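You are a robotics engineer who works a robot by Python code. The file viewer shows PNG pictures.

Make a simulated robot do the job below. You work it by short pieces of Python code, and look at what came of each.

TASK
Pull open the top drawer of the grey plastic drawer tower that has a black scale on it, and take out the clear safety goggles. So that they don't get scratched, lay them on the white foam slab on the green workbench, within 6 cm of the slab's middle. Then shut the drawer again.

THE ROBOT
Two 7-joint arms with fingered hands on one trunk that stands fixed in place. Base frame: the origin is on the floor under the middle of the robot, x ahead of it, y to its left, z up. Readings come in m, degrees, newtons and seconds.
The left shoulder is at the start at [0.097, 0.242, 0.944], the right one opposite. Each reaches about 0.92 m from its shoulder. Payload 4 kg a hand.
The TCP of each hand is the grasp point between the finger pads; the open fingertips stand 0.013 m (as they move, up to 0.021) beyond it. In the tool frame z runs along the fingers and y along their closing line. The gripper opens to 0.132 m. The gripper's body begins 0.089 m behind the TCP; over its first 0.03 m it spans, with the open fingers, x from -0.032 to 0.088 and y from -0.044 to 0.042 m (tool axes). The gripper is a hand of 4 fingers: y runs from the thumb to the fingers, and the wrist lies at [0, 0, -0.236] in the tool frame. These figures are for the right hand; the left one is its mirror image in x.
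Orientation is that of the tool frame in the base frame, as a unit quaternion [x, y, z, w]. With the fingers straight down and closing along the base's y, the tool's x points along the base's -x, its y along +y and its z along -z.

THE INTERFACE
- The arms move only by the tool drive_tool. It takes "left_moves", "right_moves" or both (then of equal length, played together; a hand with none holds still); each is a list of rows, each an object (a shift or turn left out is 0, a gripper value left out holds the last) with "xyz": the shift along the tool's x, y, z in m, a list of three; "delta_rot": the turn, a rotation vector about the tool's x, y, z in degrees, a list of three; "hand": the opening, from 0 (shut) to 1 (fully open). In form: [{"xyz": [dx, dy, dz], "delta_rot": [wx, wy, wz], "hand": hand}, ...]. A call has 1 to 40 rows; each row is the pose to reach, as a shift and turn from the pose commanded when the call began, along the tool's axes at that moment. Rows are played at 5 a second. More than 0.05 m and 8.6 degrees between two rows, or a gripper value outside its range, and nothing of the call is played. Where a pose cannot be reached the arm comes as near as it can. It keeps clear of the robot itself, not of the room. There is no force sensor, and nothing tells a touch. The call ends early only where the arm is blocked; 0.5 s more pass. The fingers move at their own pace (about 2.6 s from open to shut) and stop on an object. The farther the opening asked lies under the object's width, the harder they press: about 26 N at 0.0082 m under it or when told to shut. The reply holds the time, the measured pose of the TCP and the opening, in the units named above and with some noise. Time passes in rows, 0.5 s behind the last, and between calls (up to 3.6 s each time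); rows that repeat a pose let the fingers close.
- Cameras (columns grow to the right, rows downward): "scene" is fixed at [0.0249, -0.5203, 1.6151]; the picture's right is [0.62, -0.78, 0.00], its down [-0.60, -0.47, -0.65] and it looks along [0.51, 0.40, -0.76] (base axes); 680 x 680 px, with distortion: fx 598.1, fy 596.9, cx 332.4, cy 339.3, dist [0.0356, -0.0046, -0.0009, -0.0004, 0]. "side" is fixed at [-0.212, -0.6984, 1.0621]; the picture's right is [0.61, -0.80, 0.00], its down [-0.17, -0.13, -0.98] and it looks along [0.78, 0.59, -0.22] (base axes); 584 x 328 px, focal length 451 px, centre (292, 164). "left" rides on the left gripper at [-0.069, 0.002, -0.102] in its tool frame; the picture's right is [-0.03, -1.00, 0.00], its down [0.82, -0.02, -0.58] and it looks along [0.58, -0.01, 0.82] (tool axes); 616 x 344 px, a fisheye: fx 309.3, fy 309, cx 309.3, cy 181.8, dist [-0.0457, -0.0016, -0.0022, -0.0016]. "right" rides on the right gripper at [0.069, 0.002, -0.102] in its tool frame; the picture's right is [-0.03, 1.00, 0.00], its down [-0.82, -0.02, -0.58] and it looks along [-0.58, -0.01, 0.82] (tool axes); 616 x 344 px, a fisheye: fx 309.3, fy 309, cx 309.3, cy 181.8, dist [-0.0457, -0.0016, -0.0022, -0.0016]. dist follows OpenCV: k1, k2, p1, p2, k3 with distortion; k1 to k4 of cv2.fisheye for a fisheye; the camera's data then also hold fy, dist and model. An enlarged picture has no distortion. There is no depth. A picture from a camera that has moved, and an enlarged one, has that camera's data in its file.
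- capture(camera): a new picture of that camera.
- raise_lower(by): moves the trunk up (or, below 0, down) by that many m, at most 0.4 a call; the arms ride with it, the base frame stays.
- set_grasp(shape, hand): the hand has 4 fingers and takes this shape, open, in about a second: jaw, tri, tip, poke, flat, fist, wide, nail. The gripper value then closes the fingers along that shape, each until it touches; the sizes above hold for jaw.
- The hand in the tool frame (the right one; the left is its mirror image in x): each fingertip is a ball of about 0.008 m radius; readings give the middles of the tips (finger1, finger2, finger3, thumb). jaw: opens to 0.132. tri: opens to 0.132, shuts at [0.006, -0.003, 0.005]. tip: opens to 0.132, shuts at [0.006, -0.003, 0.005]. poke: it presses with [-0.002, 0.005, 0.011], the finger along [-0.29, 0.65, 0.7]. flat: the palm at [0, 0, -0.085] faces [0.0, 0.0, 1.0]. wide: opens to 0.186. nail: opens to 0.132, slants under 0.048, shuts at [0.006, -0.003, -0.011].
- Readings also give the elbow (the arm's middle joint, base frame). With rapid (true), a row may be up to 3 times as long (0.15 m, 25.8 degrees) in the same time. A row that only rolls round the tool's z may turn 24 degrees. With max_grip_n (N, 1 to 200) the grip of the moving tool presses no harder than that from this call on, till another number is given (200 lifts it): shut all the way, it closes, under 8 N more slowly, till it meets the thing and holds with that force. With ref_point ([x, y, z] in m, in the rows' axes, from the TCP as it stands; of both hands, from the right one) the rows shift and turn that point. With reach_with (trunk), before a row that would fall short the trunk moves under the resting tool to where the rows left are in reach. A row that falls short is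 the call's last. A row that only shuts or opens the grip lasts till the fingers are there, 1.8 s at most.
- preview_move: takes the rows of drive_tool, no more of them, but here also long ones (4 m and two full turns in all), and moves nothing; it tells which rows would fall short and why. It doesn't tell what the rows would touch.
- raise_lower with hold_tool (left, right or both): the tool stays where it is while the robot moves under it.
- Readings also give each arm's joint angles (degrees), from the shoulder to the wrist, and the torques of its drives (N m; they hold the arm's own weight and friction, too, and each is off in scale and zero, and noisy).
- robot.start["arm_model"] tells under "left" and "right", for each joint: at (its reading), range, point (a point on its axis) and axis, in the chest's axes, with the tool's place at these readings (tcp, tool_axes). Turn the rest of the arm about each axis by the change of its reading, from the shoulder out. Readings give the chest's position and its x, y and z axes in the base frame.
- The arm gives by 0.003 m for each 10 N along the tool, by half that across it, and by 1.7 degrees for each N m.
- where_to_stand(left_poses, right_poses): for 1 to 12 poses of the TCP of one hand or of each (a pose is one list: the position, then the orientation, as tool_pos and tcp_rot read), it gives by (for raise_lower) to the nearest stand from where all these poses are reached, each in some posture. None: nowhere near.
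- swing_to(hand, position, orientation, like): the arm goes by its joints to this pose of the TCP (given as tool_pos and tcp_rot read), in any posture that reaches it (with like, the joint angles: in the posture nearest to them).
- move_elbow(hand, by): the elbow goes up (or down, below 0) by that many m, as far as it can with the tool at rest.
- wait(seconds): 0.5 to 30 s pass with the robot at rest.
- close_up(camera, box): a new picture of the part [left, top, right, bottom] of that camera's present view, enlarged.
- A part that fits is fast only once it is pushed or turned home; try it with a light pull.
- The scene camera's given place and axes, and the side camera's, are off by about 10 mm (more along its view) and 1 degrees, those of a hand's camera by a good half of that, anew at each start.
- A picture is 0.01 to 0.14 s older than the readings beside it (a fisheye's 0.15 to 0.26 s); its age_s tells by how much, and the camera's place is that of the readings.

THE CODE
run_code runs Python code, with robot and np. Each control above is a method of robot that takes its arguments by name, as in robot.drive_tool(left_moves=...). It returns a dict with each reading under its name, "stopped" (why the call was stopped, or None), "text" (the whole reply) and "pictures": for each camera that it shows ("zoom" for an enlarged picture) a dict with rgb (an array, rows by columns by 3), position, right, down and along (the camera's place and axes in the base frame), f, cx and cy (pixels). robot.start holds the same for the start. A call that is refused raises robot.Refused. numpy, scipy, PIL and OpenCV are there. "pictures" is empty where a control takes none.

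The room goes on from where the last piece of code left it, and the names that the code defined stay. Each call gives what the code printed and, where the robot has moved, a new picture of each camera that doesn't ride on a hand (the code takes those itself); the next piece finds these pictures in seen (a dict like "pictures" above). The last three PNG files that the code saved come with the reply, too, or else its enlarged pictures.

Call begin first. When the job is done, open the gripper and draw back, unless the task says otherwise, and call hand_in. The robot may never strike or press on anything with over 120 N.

Request:
begin()

```text
The code runs in /workdir/runs/start0.
time_s: 0.0
left_tool_pos: [0.5427, -0.0423, 1.0672]
left_tcp_rot: [0.0, 1.0, 0.001, 0.0]
left_grip_width: 0.1319
left_shape: jaw
left_fingertips: [[-0.0175, 0.0738, 0.0047], [0.0175, 0.0745, 0.005], [0.0181, -0.0739, 0.0049], [-0.0175, -0.0746, 0.0052]]
left_joint angles: [143.1, -1.9, -82.9, 51.6, -63.3, 115.2, -28.1]
left_joint torques: [16.75, 3.74, 3.16, -4.19, 0.02, 0.14, -0.05]
left_elbow: [0.3801, 0.1985, 1.1533]
right_tool_pos: [0.282, -0.3771, 0.9613]
right_tcp_rot: [0.0, 1.0, 0.0, 0.0]
right_grip_width: 0.1319
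right_shape: jaw
right_fingertips: [[0.0176, 0.0742, 0.0048], [-0.0175, 0.0732, 0.005], [-0.0173, -0.0744, 0.0049], [0.0178, -0.0735, 0.005]]
right_joint angles: [53.1, 118.1, 4.7, 130.2, 136.7, -104.0, -51.9]
right_joint torques: [1.37, 7.23, 3.39, -5.28, 0.14, 0.04, 0.07]
right_elbow: [0.0236, -0.5524, 1.1002]
trunk travel left (down, up): [-0.175, 0.58]
chest position: [0.0795, -0.0003, 0.9475]
chest axes: [[0.9541, 0.0, -0.2994], [0.0, 1.0, 0.0001], [0.2994, 0.0, 0.9541]]
at 0 s; pictures: scene, side
```

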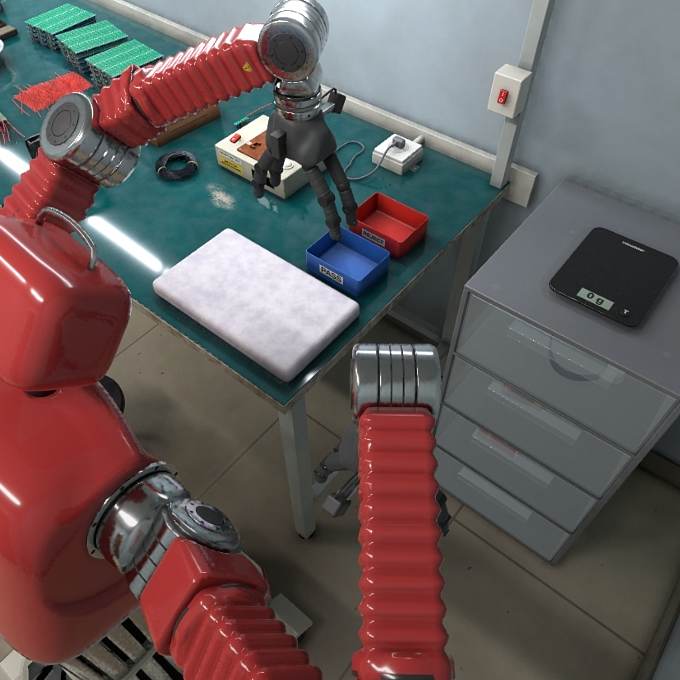

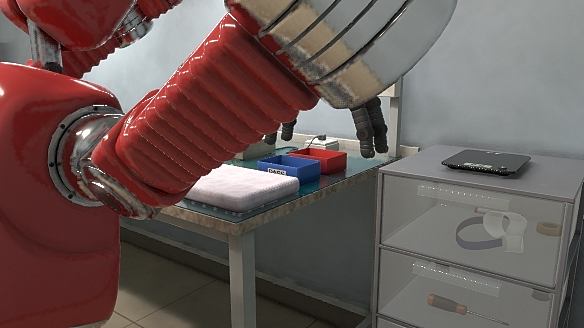

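```python
import numpy as np, json
from PIL import Image
print({k:(v if k not in('pictures','arm_model','text') else '') for k,v in robot.start.items()})
print(robot.start['arm_model'])
for k,p in robot.start['pictures'].items():
    print(k,{a:b for a,b in p.items() if a!='rgb'})
r1=robot.close_up(camera='scene',box=[420,170,680,430])
r2=robot.close_up(camera='side',box=[370,130,584,328])
Image.fromarray(r1['pictures']['zoom']['rgb']).save('a.png')
Image.fromarray(r2['pictures']['zoom']['rgb']).save('b.png')
print({a:b for a,b in r1['pictures']['zoom'].items() if a!='rgb'})
print({a:b for a,b in r2['pictures']['zoom'].items() if a!='rgb'})
```

```text
{'stopped': None, 'text': '', 'time_s': 0.0, 'left_tool_pos': [0.5427, -0.0423, 1.0672], 'left_tcp_rot': [0.0, 1.0, 0.001, 0.0], 'left_grip_width': 0.1319, 'left_shape': 'jaw', 'left_fingertips': [[-0.0175, 0.0738, 0.0047], [0.0175, 0.0745, 0.005], [0.0181, -0.0739, 0.0049], [-0.0175, -0.0746, 0.0052]], 'left_joint angles': [143.1, -1.9, -82.9, 51.6, -63.3, 115.2, -28.1], 'left_joint torques': [16.75, 3.74, 3.16, -4.19, 0.02, 0.14, -0.05], 'left_elbow': [0.3801, 0.1985, 1.1533], 'right_tool_pos': [0.282, -0.3771, 0.9613], 'right_tcp_rot': [0.0, 1.0, 0.0, 0.0], 'right_grip_width': 0.1319, 'right_shape': 'jaw', 'right_fingertips': [[0.0176, 0.0742, 0.0048], [-0.0175, 0.0732, 0.005], [-0.0173, -0.0744, 0.0049], [0.0178, -0.0735, 0.005]], 'right_joint angles': [53.1, 118.1, 4.7, 130.2, 136.7, -104.0, -51.9], 'right_joint torques': [1.37, 7.23, 3.39, -5.28, 0.14, 0.04, 0.07], 'right_elbow': [0.0236, -0.5524, 1.1002], 'trunk travel left (down, up)': [-0.175, 0.58], 'chest position': [0.0795, -0.0003, 0.9475], 'chest axes': [[0.9541, 0.0, -0.2994], [0.0, 1.0, 0.0001], [0.2994, 0.0, 0.9541]], 'pictures': '', 'arm_model': ''}
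{'left': {'at': [143.08, -1.93, -82.87, 51.56, -63.33, 115.21, -28.12], 'range': [[-66.0, 170.0], [-23.0, 147.0], [-147.0, 147.0], [2.0, 144.0], [-164.0, 164.0], [-115.0, 115.0], [-172.0, 172.0]], 'point': [[0.0187, 0.1705, 0.0012], [0.0187, 0.2424, 0.0012], [0.0823, 0.2389, 0.0861], [0.2271, 0.2, 0.2854], [0.273, 0.1349, 0.3597], [0.335, -0.0422, 0.4783], [0.3515, -0.0422, 0.4258]], 'axis': [[0.0, -1.0, 0.0001], [-0.8, 0.0, 0.6], [-0.5997, 0.0336, -0.7996], [0.7913, -0.1241, -0.5987], [-0.2793, 0.7977, -0.5345], [0.8412, 0.4717, 0.2644], [-0.2999, 0.0002, 0.954]], 'slides': [False, False, False, False, False, False, False], 'tcp': [0.4059, -0.0422, 0.2528], 'tool_axes': [[-0.954, -0.0004, -0.2999], [-0.0004, 1.0, -0.0003], [0.2999, -0.0002, -0.954]]}, 'right': {'at': [53.09, 118.15, 4.71, 130.21, 136.68, -103.99, -51.89], 'range': [[-66.0, 170.0], [-23.0, 147.0], [-147.0, 147.0], [2.0, 144.0], [-164.0, 164.0], [-115.0, 115.0], [-172.0, 172.0]], 'point': [[0.0187, -0.1704, 0.0013], [0.0187, -0.2423, 0.0013], [-0.0213, -0.3359, 0.0313], [-0.0981, -0.5529, 0.1273], [-0.0277, -0.5104, 0.1987], [0.1179, -0.3775, 0.3006], [0.1344, -0.3775, 0.2481]], 'axis': [[0.0, -1.0, 0.0001], [-0.5999, 0.0, -0.8001], [-0.3774, -0.8817, 0.283], [-0.7523, 0.4702, 0.4615], [0.6561, 0.5988, 0.4594], [0.5888, -0.7869, 0.1848], [0.2995, 0.0, -0.9541]], 'slides': [False, False, False, False, False, False, False], 'tcp': [0.1887, -0.3775, 0.0751], 'tool_axes': [[-0.9541, 0.0001, -0.2995], [0.0001, 1.0, 0.0], [0.2995, 0.0, -0.9541]]}}
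scene {'position': array([ 0.0249, -0.5203,  1.6151]), 'right': array([ 0.6197, -0.7849,  0.    ]), 'down': array([-0.5993, -0.4731, -0.6458]), 'along': array([ 0.5069,  0.4002, -0.7635]), 'f': 598.1, 'cx': 332.4, 'cy': 339.3, 'fy': 596.9, 'dist': array([ 0.0356, -0.0046, -0.0009, -0.0004,  0.    ]), 'model': 'radial', 'age_s': 0.08}
right {'position': array([ 0.212 , -0.3763,  1.0632]), 'right': array([ 2.400e-02,  9.997e-01, -6.000e-04]), 'down': array([ 0.8161, -0.0193,  0.5776]), 'along': array([ 0.5774, -0.0143, -0.8164]), 'f': 309.3, 'cx': 309.3, 'cy': 181.8, 'fy': 309.0, 'dist': array([-0.0457, -0.0016, -0.0022, -0.0016]), 'model': 'fisheye', 'age_s': 0.192}
left {'position': array([ 0.6112, -0.0413,  1.1671]), 'right': array([ 0.0267, -0.9997,  0.0012]), 'down': array([-0.8158, -0.0211,  0.578 ]), 'along': array([-0.5777, -0.0164, -0.816 ]), 'f': 309.3, 'cx': 309.3, 'cy': 181.8, 'fy': 309.0, 'dist': array([-0.0457, -0.0016, -0.0022, -0.0016]), 'model': 'fisheye', 'age_s': 0.173}
side {'position': array([-0.212 , -0.6984,  1.0621]), 'right': array([ 0.6061, -0.7954,  0.    ]), 'down': array([-0.1749, -0.1333, -0.9755]), 'along': array([ 0.7759,  0.5912, -0.2199]), 'f': 450.6, 'cx': 292.0, 'cy': 164.0, 'age_s': 0.074}
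{'position': array([ 0.0249, -0.5203,  1.6151]), 'right': array([ 0.6197, -0.7849,  0.    ]), 'down': array([-0.5993, -0.4731, -0.6458]), 'along': array([ 0.5069,  0.4002, -0.7635]), 'f': 1566.0, 'cx': -224.5, 'cy': 442.2, 'age_s': 0.08}
{'position': array([-0.212 , -0.6984,  1.0621]), 'right': array([ 0.6061, -0.7954,  0.    ]), 'down': array([-0.1749, -0.1333, -0.9755]), 'along': array([ 0.7759,  0.5912, -0.2199]), 'f': 746.4, 'cx': 100.3, 'cy': 56.3, 'age_s': 0.074}
at 0 s; pictures: a.png, b.png
```

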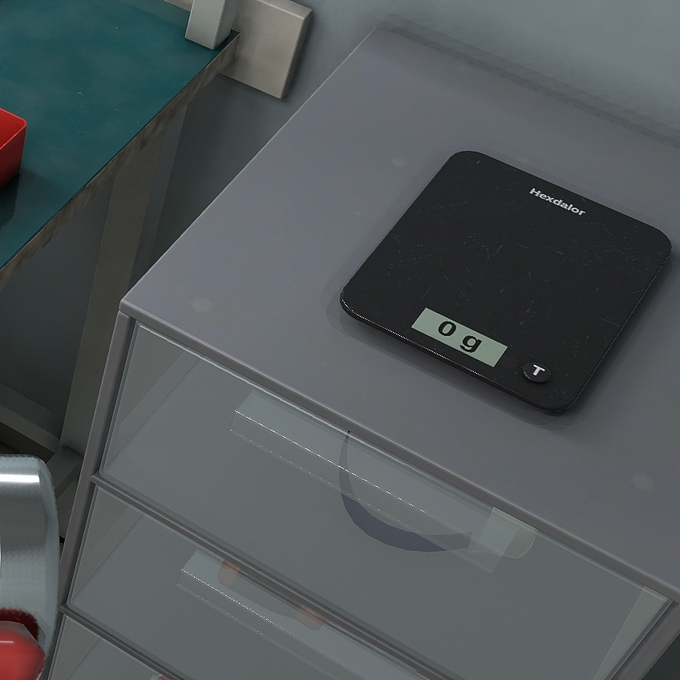

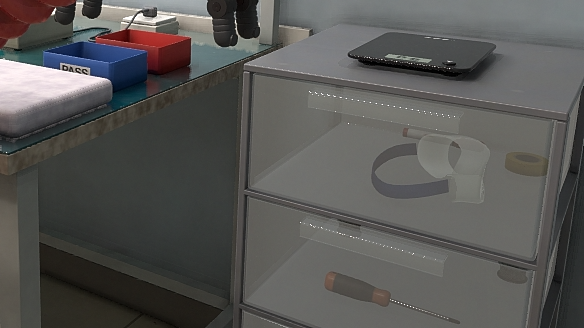

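```python
import cv2
from scipy.spatial.transform import Rotation as Rot
np.set_printoptions(precision=4,suppress=True)
def ray(p,u,v):
    f=p['f']; fy=p.get('fy',f)
    if 'dist' in p and p.get('model')=='fisheye':
        K=np.array([[f,0,p['cx']],[0,fy,p['cy']],[0,0,1.]])
        x,y=cv2.fisheye.undistortPoints(np.array([[[u,v]]],float),K,np.array(p['dist'],float))[0,0]
    elif 'dist' in p:
        K=np.array([[f,0,p['cx']],[0,fy,p['cy']],[0,0,1.]])
        x,y=cv2.undistortPoints(np.array([[[u,v]]],float),K,np.array(p['dist'],float))[0,0]
    else:
        x=(u-p['cx'])/f; y=(v-p['cy'])/fy
    d=x*np.array(p['right'])+y*np.array(p['down'])+np.array(p['along'])
    return np.array(p['position'],float),d/np.linalg.norm(d)
def proj(p,X):
    X=np.atleast_2d(X)-np.array(p['position'])
    c=np.stack([X@p['right'],X@p['down'],X@p['along']],1)
    f=p['f']; fy=p.get('fy',f)
    K=np.array([[f,0,p['cx']],[0,fy,p['cy']],[0,0,1.]])
    if 'dist' in p and p.get('model')=='fisheye':
        return cv2.fisheye.projectPoints(c[None],np.zeros(3),np.zeros(3),K,np.array(p['dist'],float))[0][0]
    return cv2.projectPoints(c,np.zeros(3),np.zeros(3),K,np.array(p.get('dist',[0,0,0,0,0]),float))[0][:,0]
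def tri(*obs):
    A=np.zeros((3,3));b=np.zeros(3);rs=[]
    for p,u,v in obs:
        o,d=ray(p,u,v);M=np.eye(3)-np.outer(d,d);A+=M;b+=M@o;rs.append((o,M))
    X=np.linalg.solve(A,b)
    return X,[round(float(np.linalg.norm(M@(X-o))),4) for o,M in rs]
def onplane(p,u,v,ax,val):
    o,d=ray(p,u,v);return o+d*(val-o[ax])/d[ax]
def zoom(cam,box,name=None):
    p=robot.close_up(camera=cam,box=list(box))['pictures']['zoom']
    if name: Image.fromarray(p['rgb']).save(name)
    return p
def cap(cam,name=None,s=1):
    p=robot.capture(camera=cam)['pictures'][cam]
    if name:
        im=Image.fromarray(p['rgb']); im.resize((im.width*s,im.height*s),Image.LANCZOS).save(name)
    return p
Z1=r1['pictures']['zoom'];Z2=r2['pictures']['zoom']
S0=robot.start['pictures']['scene'];D0=robot.start['pictures']['side']
print('TL',tri((Z1,121,303),(Z2,245,65)))
print('back L',tri((Z1,378,27),(Z2,343,24)))
print('drawer BL',tri((Z1,99,474),(Z2,248,190)))
print('drawer TR',tri((Z1,668,601),(Z2,554,121)))
print('drawer TL',tri((Z1,137,322),(Z2,253,74)))
print('handle L',tri((Z1,235,411),(Z2,308,93)))
print('handle Lb',tri((Z1,231,430),(Z2,308,107)))
print('handle Rb',tri((Z1,491,572),(Z2,459,135)))
Z3=zoom('side',[405,170,525,240],'a.png')
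Z4=zoom('scene',[490,300,640,400],'b.png')
Z5=zoom('side',[440,185,570,265],'c.png')
```

```text
TL (array([ 0.83  , -0.1996,  0.794 ]), [0.0093, 0.0093])
back L (array([ 1.2654, -0.2013,  0.7975]), [0.0122, 0.0122])
drawer BL (array([ 0.8474, -0.2076,  0.582 ]), [0.0105, 0.0105])
drawer TR (array([ 0.826 , -0.6129,  0.7831]), [0.0029, 0.0029])
drawer TL (array([ 0.8319, -0.2138,  0.7814]), [0.01, 0.01])
handle L (array([ 0.8067, -0.3118,  0.7728]), [0.0083, 0.0083])
handle Lb (array([ 0.808 , -0.3129,  0.7515]), [0.0086, 0.0086])
handle Rb (array([ 0.807 , -0.5135,  0.7498]), [0.0045, 0.0045])
at 0 s; pictures: a.png, b.png, c.png
```

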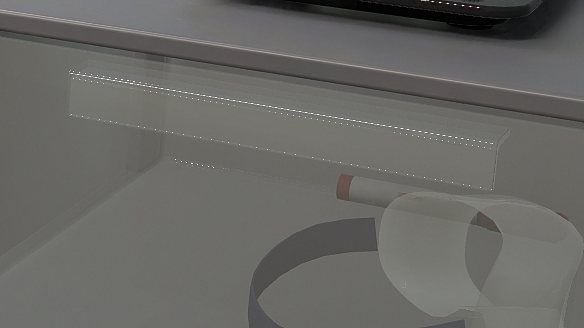

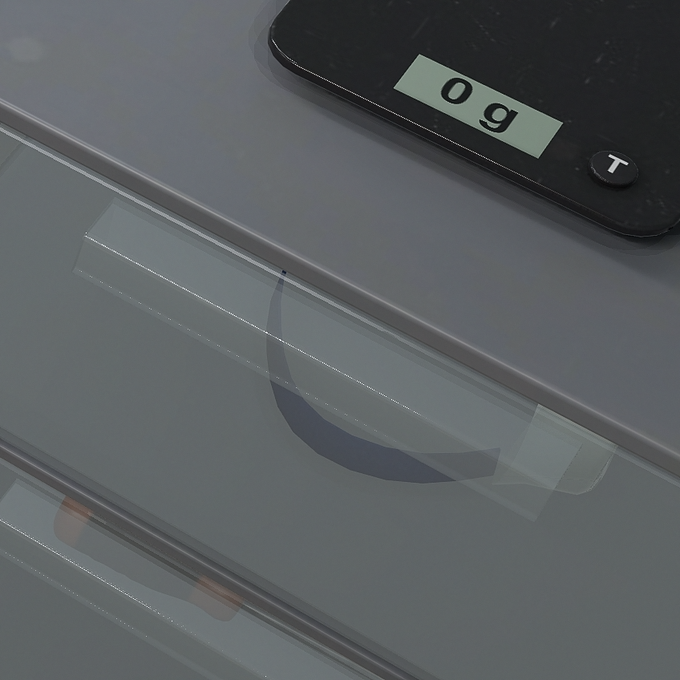

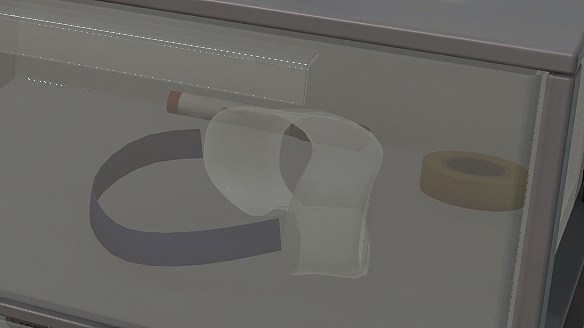

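```python
R0=cap('right','a.png',2);L0=cap('left','b.png',2)
print('bench corner',tri((S0,284,407),(D0,239,222)))
print('bench back corner',tri((S0,509,184),(D0,418,153)))
print('slab corner',tri((S0,286,374),(D0,243,198)))
Z6=zoom('scene',[130,200,390,430],'c.png')
```

```text
bench corner (array([ 0.4251, -0.0864,  0.742 ]), [0.0082, 0.0082])
bench back corner (array([ 1.2422, -0.1138,  0.7596]), [0.014, 0.014])
slab corner (array([ 0.462 , -0.0628,  0.7801]), [0.0074, 0.0074])
at 0 s; pictures: a.png, b.png, c.png
```

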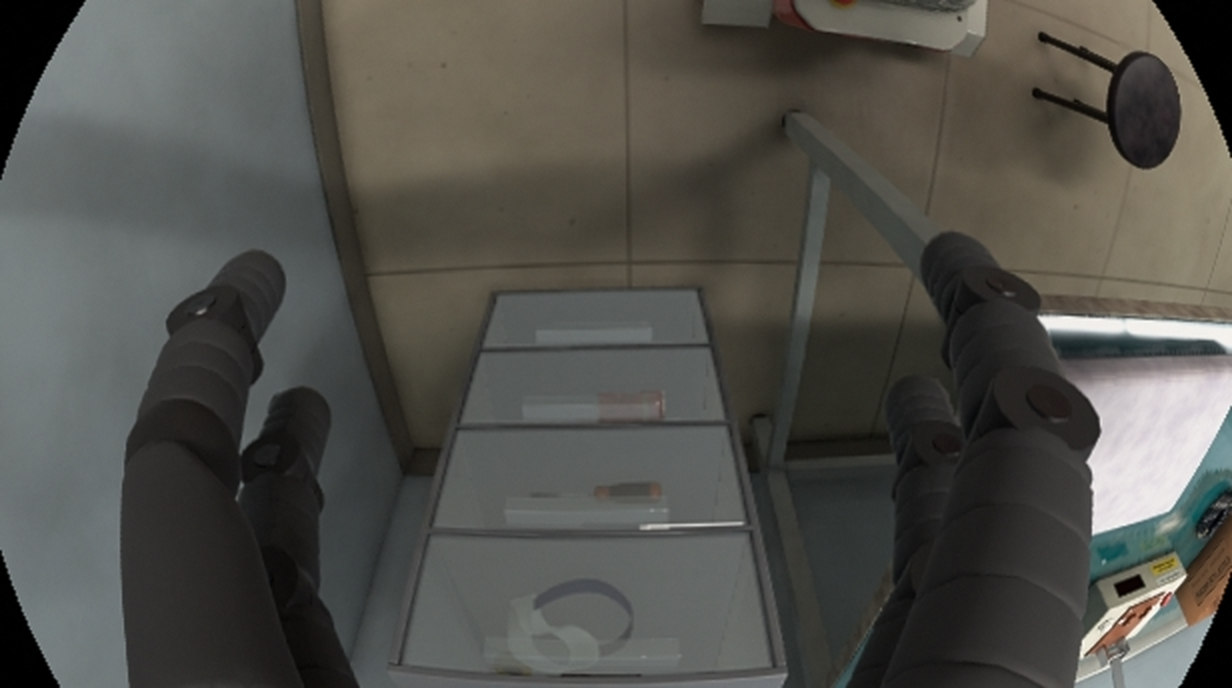

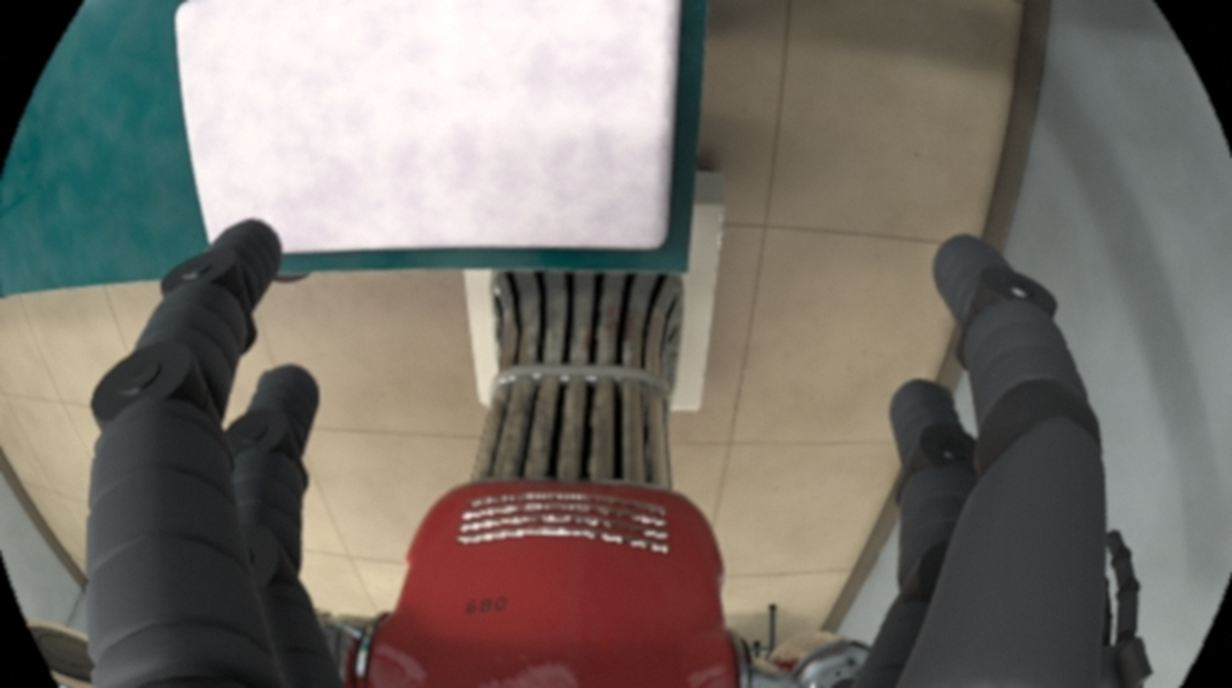

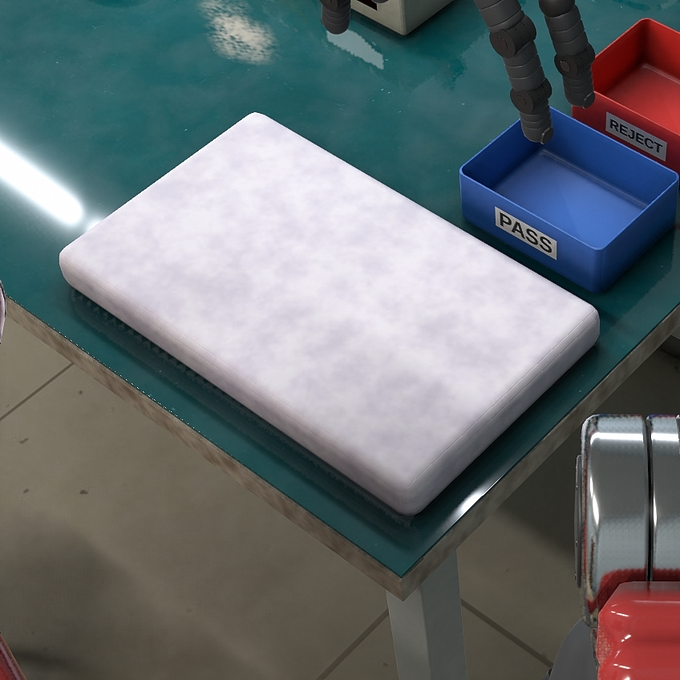

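```python
for uv in [(370,275),(414,470),(322,0),(493,290),(703,289),(793,117)]:
    print(uv,onplane(R0,uv[0]/2,uv[1]/2,2,0.0))
print('drawer TL',tri((Z1,137,322),(Z2,253,74),(R0,772/2,669/2)))
print('drawer TR',tri((Z1,668,601),(Z2,554,121),(R0,401/2,665/2)))
print('handle Lb',tri((Z1,231,430),(Z2,308,107),(R0,679/2,640/2)))
print('handle Rb',tri((Z1,491,572),(Z2,459,135),(R0,486/2,637/2)))
print('bench corner',tri((S0,284,407),(D0,239,222),(L0,687/2,271/2)),tri((S0,284,407),(L0,687/2,271/2)))
for uv in [(255,112),(60,255),(410,490),(600,308)]:
    print(onplane(Z6,*uv,2,0.785))
for uv in [(176,5),(665,248)]:
    print(onplane(L0,uv[0]/2,uv[1]/2,2,0.785))
```

```text
(370, 275) [ 0.7301 -0.8973  0.    ]
(414, 470) [ 1.2847 -0.9253  0.    ]
(322, 0) [ 0.1565 -0.9047  0.    ]
(493, 290) [ 0.7794 -0.6393  0.    ]
(703, 289) [ 0.7884 -0.225   0.    ]
(793, 117) [ 0.4362 -0.0735  0.    ]
drawer TL (array([ 0.8293, -0.218 ,  0.7789]), [0.0092, 0.0128, 0.0094])
drawer TR (array([ 0.8091, -0.6173,  0.7886]), [0.0096, 0.0061, 0.0114])
handle Lb (array([ 0.8008, -0.3188,  0.7505]), [0.0097, 0.0116, 0.0118])
handle Rb (array([ 0.7904, -0.52  ,  0.7547]), [0.0107, 0.0078, 0.0133])
bench corner (array([ 0.4117, -0.0977,  0.7555]), [0.012, 0.0094, 0.0052]) (array([ 0.4157, -0.1008,  0.7688]), [0.0053, 0.0053])
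[0.6827 0.2855 0.785 ]
[0.4722 0.2823 0.785 ]
[ 0.4684 -0.0701  0.785 ]
[ 0.6798 -0.0696  0.785 ]
[0.6501 0.2792 0.785 ]
[ 0.4376 -0.0779  0.785 ]
at 0 s; pictures: none, as the robot has not moved
```

```python
from scipy.optimize import least_squares
AM=robot.start['arm_model']
last=robot.start
def chest(r=None):
    r=r or last
    return np.array(r['chest position']),np.array(r['chest axes']).T
def fk(h,q,r=None,pts=False):
    m=AM[h];T=np.eye(4);P=[]
    for i in range(7):
        a=np.array(m['axis'][i]);a/=np.linalg.norm(a);p=np.array(m['point'][i])
        P.append(T[:3,:3]@p+T[:3,3])
        Rm=Rot.from_rotvec(a*np.radians(q[i]-m['at'][i])).as_matrix()
        Ti=np.eye(4);Ti[:3,:3]=Rm;Ti[:3,3]=p-Rm@p;T=T@Ti
    c,C=chest(r)
    pos=c+C@(T[:3,:3]@np.array(m['tcp'])+T[:3,3]);Rr=C@T[:3,:3]@np.array(m['tool_axes']).T
    if pts: return pos,Rr,[c+C@p for p in P]
    return pos,Rr
print(fk('right',last['right_joint angles'],pts=True))
def ik(h,pos,Rm,q0,w=0.0005,r=None):
    rg=np.array(AM[h]['range']);q0=np.clip(q0,rg[:,0]+1e-3,rg[:,1]-1e-3)
    def f(q):
        p,Rr=fk(h,q,r)
        return np.r_[(p-pos)*10,Rot.from_matrix(Rot.from_matrix(Rr).as_matrix()@Rm.T).as_rotvec()*2,w*np.radians(q-q0)]
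    s=least_squares(f,q0,bounds=(rg[:,0],rg[:,1]))
    return s.x,np.linalg.norm(s.fun[:6])
def RfromZY(z,y):
    z=np.array(z,float);z/=np.linalg.norm(z);y=np.array(y,float);y-=z*(y@z);y/=np.linalg.norm(y)
    return np.stack([np.cross(y,z),y,z],1)
rng=np.random.default_rng(0)
def sols(h,pos,Rm,n=12):
    rg=np.array(AM[h]['range']);out=[]
    for i in range(n):
        q,e=ik(h,np.array(pos),Rm,rng.uniform(rg[:,0],rg[:,1])*0.7)
        if e<0.01: out.append(q);print(q.round(0),'elbow',fk(h,q,pts=True)[2][3].round(2))
    return out
for y in ([0,0,1],[0,0,-1]):
  for x in (0.8,0.48):
    print(y,x);sols('right',[x,-0.42,0.76],RfromZY([1,0,0],y),8)
```

```text
(array([ 0.282 , -0.3777,  0.9626]), array([[-1.    , -0.0005, -0.0001],
       [-0.0005,  1.    ,  0.001 ],
       [ 0.0001,  0.0011, -1.    ]]), [array([ 0.0977, -0.1707,  0.9431]), array([ 0.0977, -0.2426,  0.9431]), array([ 0.0686, -0.3362,  0.9836]), array([ 0.0242, -0.5533,  1.098 ]), array([ 0.1127, -0.5109,  1.1451]), array([ 0.2821, -0.378 ,  1.1989]), array([ 0.2821, -0.3779,  1.1439])])
[0, 0, 1] 0.8
[  41.   30.   -4.   88. -157.   20. -172.] elbow [ 0.25 -0.42  0.67]
[ 86. -23.  90.  88.  23. -67. -99.] elbow [ 0.41 -0.14  0.82]
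[ 47.  48. -29.  88. -17. -19.  70.] elbow [ 0.25 -0.5   0.74]
[ 43.  42. -18.  88.  -1. -18.  46.] elbow [ 0.24 -0.47  0.71]
[ 42.  14.  13.  88.  39. -29. -28.] elbow [ 0.27 -0.34  0.65]
[  41.   34.   -8.   88. -164.   19. -161.] elbow [ 0.24 -0.44  0.68]
[  41.   34.   -9.   88. -164.   19. -160.] elbow [ 0.24 -0.44  0.69]
[0, 0, 1] 0.48
[  7.  -9.  48. 140.  64. -57. -45.] elbow [ 0.05 -0.21  0.59]
[ 33. 103. -70. 140. -64. -65. 138.] elbow [ 0.09 -0.59  0.99]
[ 50. 102. -85. 140. 116.  62. -44.] elbow [ 0.08 -0.59  0.98]
[  -4.    2.   40.  140. -118.   42.  145.] elbow [-0.01 -0.28  0.61]
[ 40. 102. -76. 140. 116.  64. -43.] elbow [ 0.09 -0.59  0.99]
[  2.  -4.  45. 140.  64. -51. -41.] elbow [ 0.03 -0.24  0.6 ]
[0, 0, -1] 0.8
[ 64. -17.  59.  88.  35. -56. 103.] elbow [ 0.36 -0.17  0.72]
[  47.   48.  -28.   88.  -16.  -19. -111.] elbow [ 0.24 -0.49  0.74]
[ 43.  12.  16.  88.  40. -31. 147.] elbow [ 0.27 -0.32  0.64]
[ 51.  51. -36.  88. -24. -20. -98.] elbow [ 0.25 -0.51  0.76]
[  44.   42.  -19.   88.   -3.  -18. -132.] elbow [ 0.24 -0.47  0.72]
[ 70. -20.  67.  88.  32. -60.  97.] elbow [ 0.38 -0.15  0.74]
[ 70. -20.  67.  88.  32. -60.  97.] elbow [ 0.38 -0.15  0.74]
[0, 0, -1] 0.48
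[ 10. -11.  50. 140.  64. -60. 133.] elbow [ 0.07 -0.2   0.59]
[-43.  55.  30. 140. -54. -28. -72.] elbow [-0.05 -0.54  0.83]
[   1.   -3.   44.  140. -116.   49.  -40.] elbow [ 0.02 -0.24  0.6 ]
[-66.  70.  42. 140. -63. -44. -55.] elbow [ 0.   -0.58  0.91]
[-55.  65.  35. 140. -61. -38. -60.] elbow [-0.02 -0.57  0.88]
[ 18. 105. -57. 140. -63. -69. -40.] elbow [ 0.11 -0.59  1.01]
[-42.  54.  29. 140. -53. -27. -73.] elbow [-0.06 -0.54  0.82]
at 0 s; pictures: none, as the robot has not moved
```

```python
CMD={h:[np.array(last[h+'_tool_pos']),Rot.from_quat(last[h+'_tcp_rot']).as_matrix()] for h in('left','right')}
def meas(h,r=None):
    r=r or last
    return np.array(r[h+'_tool_pos']),Rot.from_quat(r[h+'_tcp_rot']).as_matrix()
def status(h='right'):
    p,Rm=meas(h)
    print('t',last['time_s'],h,'pos',p,'err mm',((p-CMD[h][0])*1000).round(1),'ang err',np.degrees(Rot.from_matrix(Rm@CMD[h][1].T).as_rotvec()).round(1),'w',last[h+'_grip_width'],'stopped',last['stopped'])
    print('  q',last[h+'_joint angles'],'tau',last[h+'_joint torques'],'elbow',last[h+'_elbow'],'chest',last['chest position'])
def mkrows(h,wps,step=0.03,astep=6,hand=None):
    p0,R0_=CMD[h];rows=[];pa,Ra=p0,R0_
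    for pb,Rb in wps:
        pb=np.array(pb,float) if pb is not None else pa
        Rb=Ra if Rb is None else Rb
        rv=Rot.from_matrix(Ra.T@Rb).as_rotvec()
        n=max(1,int(np.ceil(max(np.linalg.norm(pb-pa)/step,np.degrees(np.linalg.norm(rv))/astep)-1e-6)))
        for i in range(1,n+1):
            s=i/n;p=pa+(pb-pa)*s;Rm=Ra@Rot.from_rotvec(rv*s).as_matrix()
            row={'xyz':(R0_.T@(p-p0)).tolist(),'delta_rot':np.degrees(Rot.from_matrix(R0_.T@Rm).as_rotvec()).tolist()}
            if hand is not None: row['hand']=hand
            rows.append(row)
        pa,Ra=pb,Rb
    return rows,pa,Ra
def prev(h,wps,**k):
    rows,_,_=mkrows(h,wps,**k)
    r=robot.preview_move(**{h+'_moves':rows});print(r['text']);return r
def path(h,wps,step=0.03,astep=6,hand=None,quiet=False,**kw):
    global last
    rows,pe,Re=mkrows(h,wps,step,astep,hand)
    assert len(rows)<=40,len(rows)
    last=robot.drive_tool(**{h+'_moves':rows},**kw)
    CMD[h]=[pe,Re]
    if not quiet: status(h)
    if last['stopped']:
        print('STOPPED',last['text'][:600]);CMD[h]=list(meas(h))
    return last
def go(h,p=None,Rm=None,**k): return path(h,[(p,Rm)],**k)
def grip(h,val,n=1,**kw):
    global last
    last=robot.drive_tool(**{h+'_moves':[{'hand':val}]*n},**kw);status(h);return last
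RA=RfromZY([1,0,0],[0,0,1]);RB=RfromZY([1,0,0],[0,0,-1])
for Rm in(RA,RB):
    r=prev('right',[([0.6,-0.42,0.82],Rm)])
    r=prev('right',[([0.6,-0.42,0.82],Rm),([0.81,-0.42,0.76],Rm),([0.5,-0.42,0.76],Rm)],step=0.05,astep=8)
```

```text
every row is in reach
right fingertips at the last pose, as now bent (base frame): [[0.604, -0.402, 0.896], [0.604, -0.438, 0.896], [0.604, -0.438, 0.748], [0.604, -0.402, 0.748]]
every row is in reach
right fingertips at the last pose, as now bent (base frame): [[0.504, -0.402, 0.836], [0.504, -0.438, 0.836], [0.504, -0.438, 0.688], [0.504, -0.402, 0.688]]
right hand would fall short: row 7, 8, 9, 10, 11, 12, 13, 14, 15, 16, 17, 18, 19, 20 (row 7: joint 4 at its end (1 is at the shoulder); short by 0.013 m and 5.0 degrees; another posture of the arm reaches the last pose; with reach_with the robot looks for a place from which the rows are in reach)
right fingertips at the last pose, as now bent (base frame): [[0.604, -0.438, 0.748], [0.604, -0.402, 0.748], [0.604, -0.402, 0.896], [0.604, -0.438, 0.896]]
right hand would fall short: row 5, 6, 7, 8, 9, 10, 11, 12, 13, 14, 15, 16, 17, 18 (row 5: joint 4 at its end (1 is at the shoulder); short by 0.007 m and 3.0 degrees; another posture of the arm reaches the last pose; with reach_with the robot looks for a place from which the rows are in reach)
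right fingertips at the last pose, as now bent (base frame): [[0.504, -0.438, 0.688], [0.504, -0.402, 0.688], [0.504, -0.402, 0.836], [0.504, -0.438, 0.836]]
at 0 s; pictures: scene, side
```

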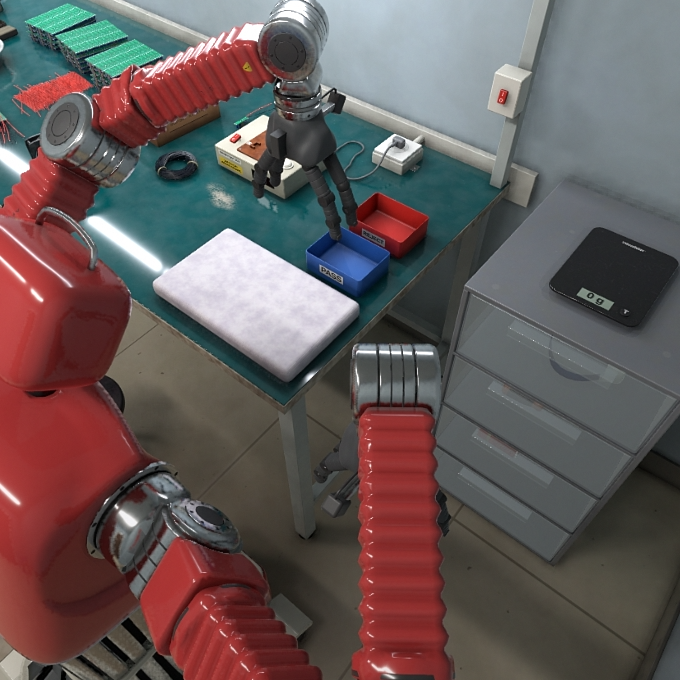

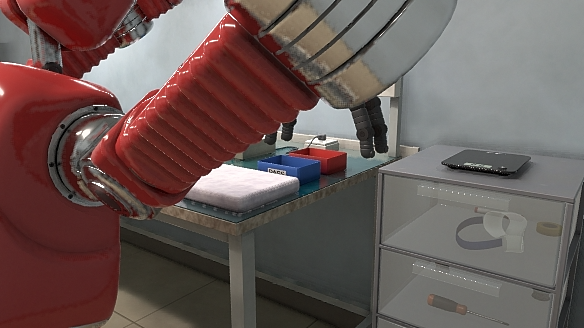

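```python
go('right',[0.60,-0.42,0.90],None)
last=robot.wait(seconds=0.5)
R1=cap('right','a.png',2)
```

```text
t 3.4 right pos [ 0.6001 -0.4213  0.9015] err mm [ 0.1 -1.3  1.5] ang err [0.  0.1 0. ] w 0.1319 stopped None
  q [-19.1, 135.7, 33.9, 78.1, 127.0, -86.7, -75.7] tau [11.93, 6.51, 4.53, -4.48, 0.14, -0.02, 0.09] elbow [0.2758, -0.4769, 1.1437] chest [0.0791, -0.0002, 0.9479]
at 4 s; pictures: scene, side, a.png
```

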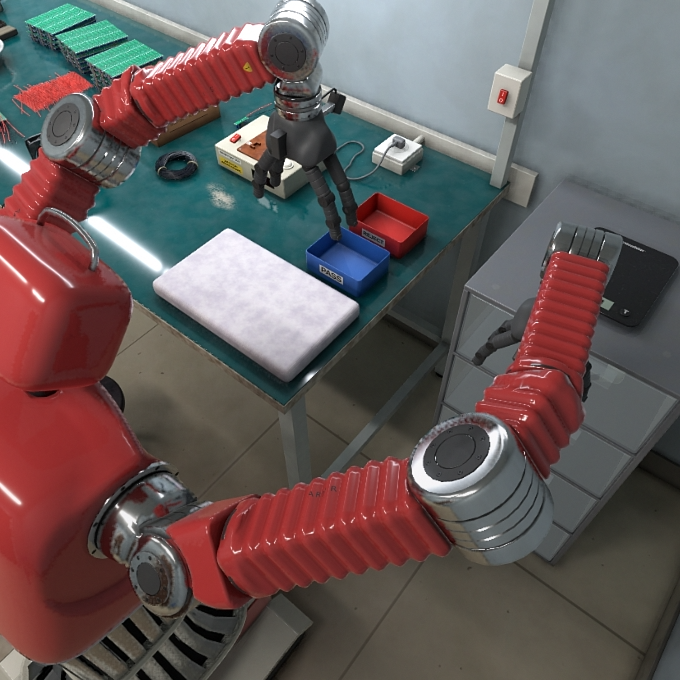

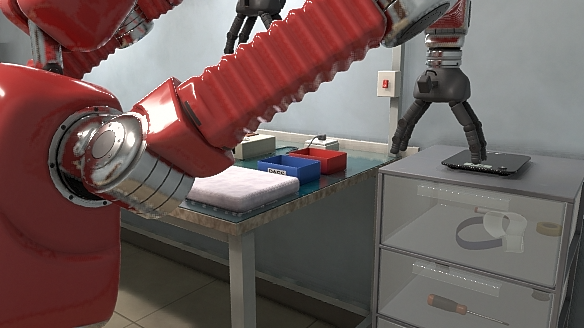

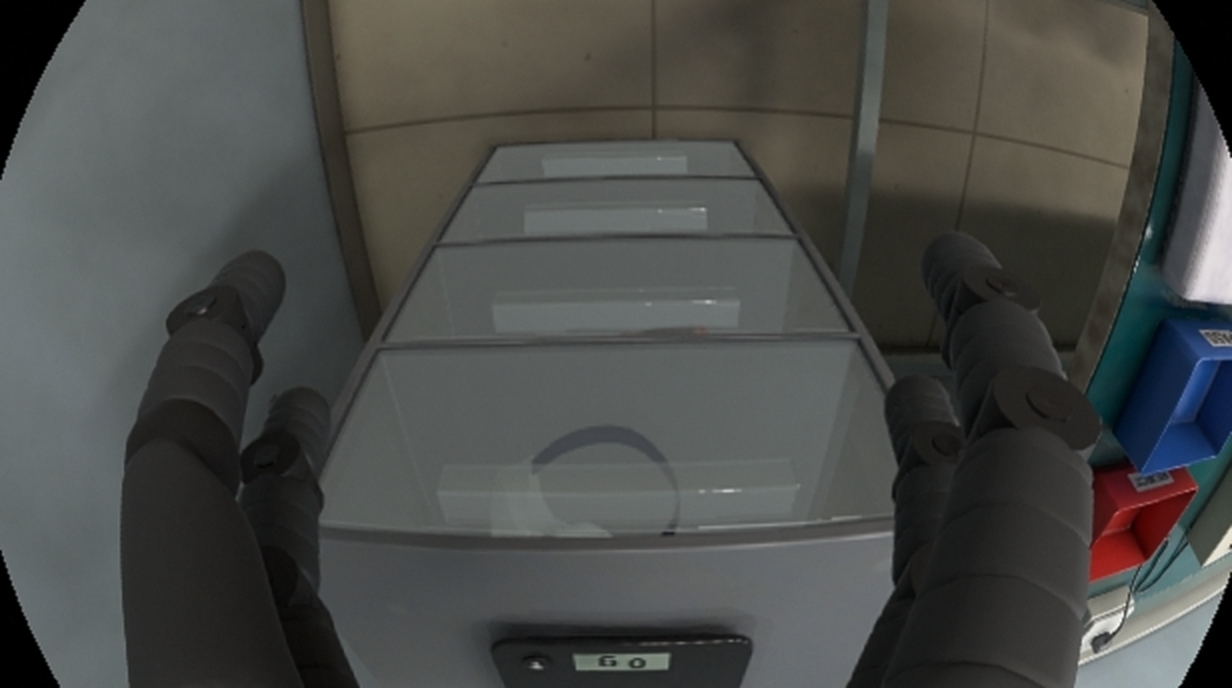

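```python
ZR1=zoom('right',[200,200,420,323],'a.png')
print(ZR1['rgb'].shape,{k:v for k,v in ZR1.items() if k!='rgb'})
r=prev('right',[([0.66,-0.42,0.80],RA),([0.81,-0.42,0.76],RA),([0.5,-0.42,0.76],RA)],step=0.05,astep=8)
```

```text
(616, 616, 3) {'position': array([ 0.53  , -0.4182,  1.0028]), 'right': array([0.0241, 0.9997, 0.001 ]), 'down': array([ 0.8169, -0.0203,  0.5764]), 'along': array([ 0.5763, -0.0131, -0.8171]), 'f': 751.4, 'cx': 305.6, 'cy': 87.6, 'age_s': 0.174}
every row is in reach
right fingertips at the last pose, as now bent (base frame): [[0.504, -0.402, 0.836], [0.504, -0.438, 0.836], [0.504, -0.438, 0.688], [0.504, -0.402, 0.688]]
at 4 s; pictures: scene, side, a.png
```

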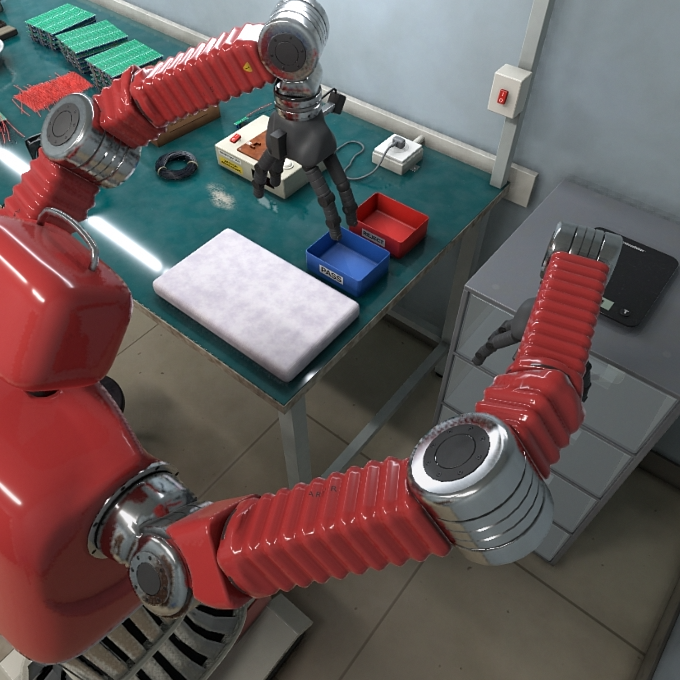

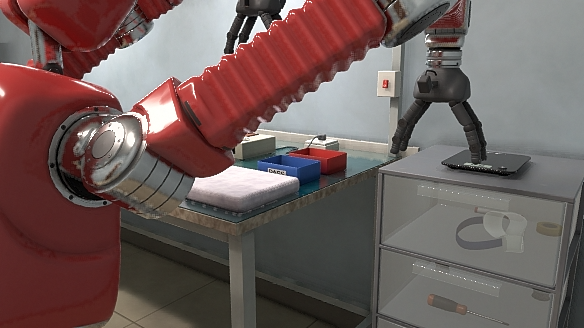

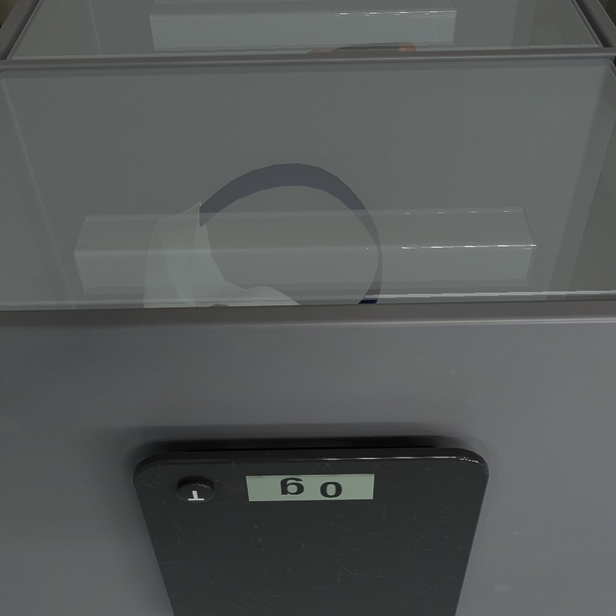

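```python
go('right',[0.66,-0.42,0.77],RA,astep=5)
last=robot.wait(seconds=0.5)
R2=cap('right','a.png',2)
```

```text
t 9.5 right pos [ 0.6595 -0.4207  0.7734] err mm [-0.5 -0.7  3.4] ang err [-0.2  0.1 -0.2] w 0.1319 stopped None
  q [-47.5, 105.5, 30.0, 117.4, -42.9, -53.1, 135.1] tau [8.3, 4.74, 5.19, 0.31, -0.37, -0.49, 0.06] elbow [0.2053, -0.5793, 0.9673] chest [0.0791, -0.0002, 0.9479]
at 10 s; pictures: scene, side, a.png
```

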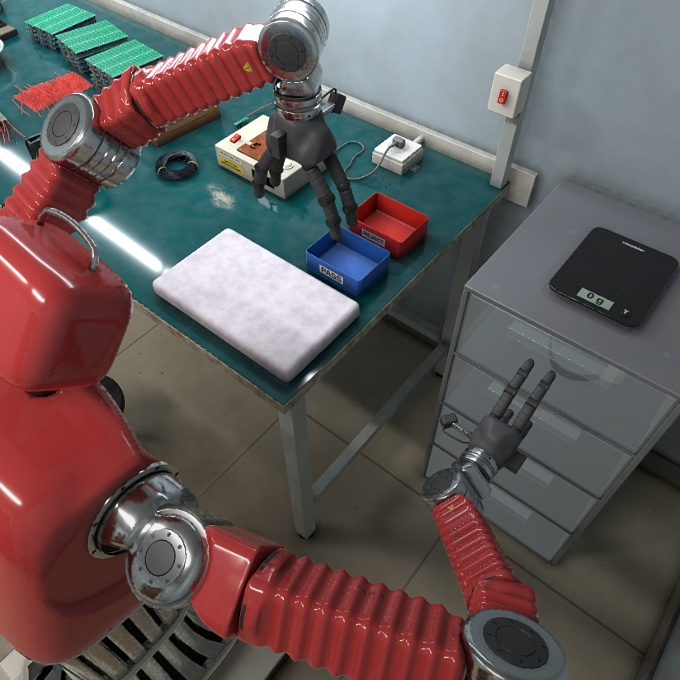

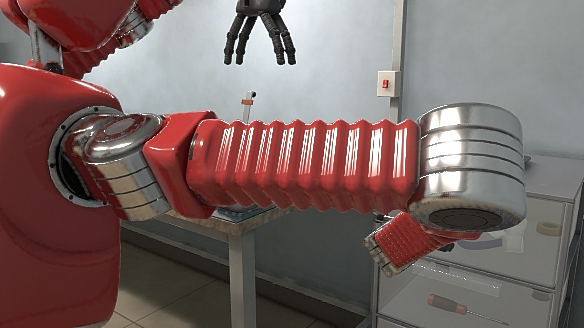

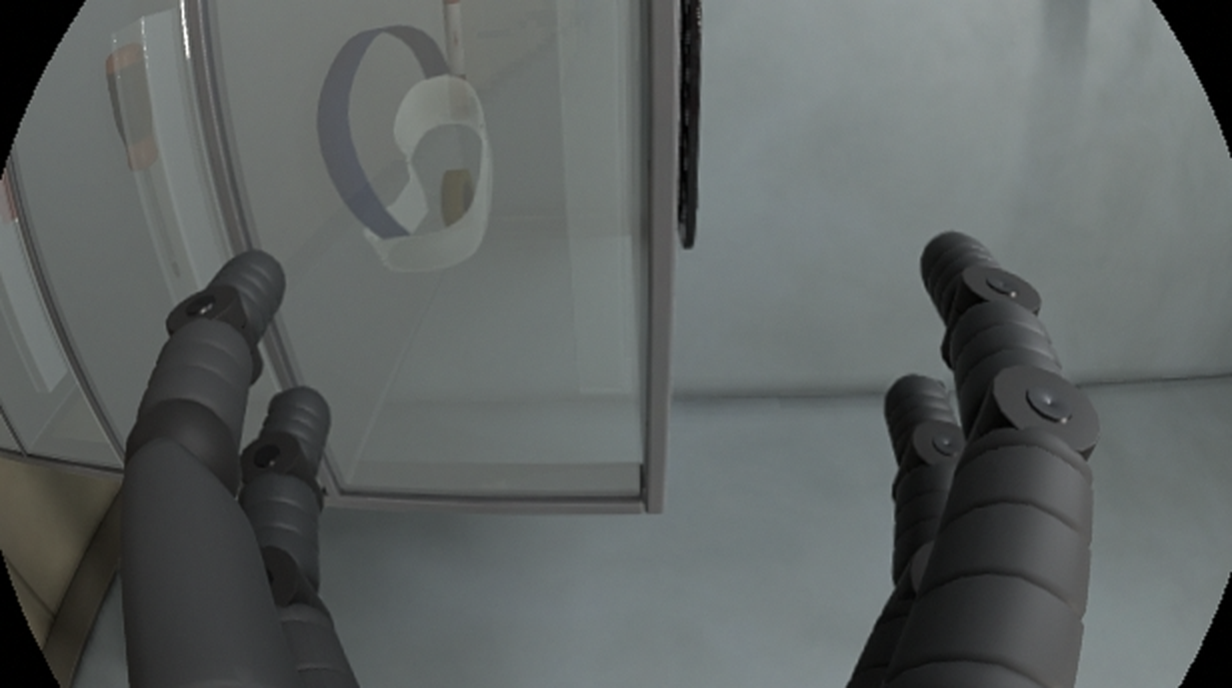

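```python
from PIL import ImageOps
def enh(p,name,s=1):
    a=p['rgb'].astype(float);lo,hi=np.percentile(a,2),np.percentile(a,98)
    im=Image.fromarray(np.clip((a-lo)/(hi-lo)*255,0,255).astype('uint8'));im.resize((im.width*s,im.height*s),Image.LANCZOS).save(name)
ZR2=zoom('right',[255,150,355,265]);enh(ZR2,'a.png',2)
enh(ZR1,'b.png',2)
Z7=zoom('scene',[470,330,590,470],'c.png')
```

```text
at 10 s; pictures: a.png, b.png, c.png
```

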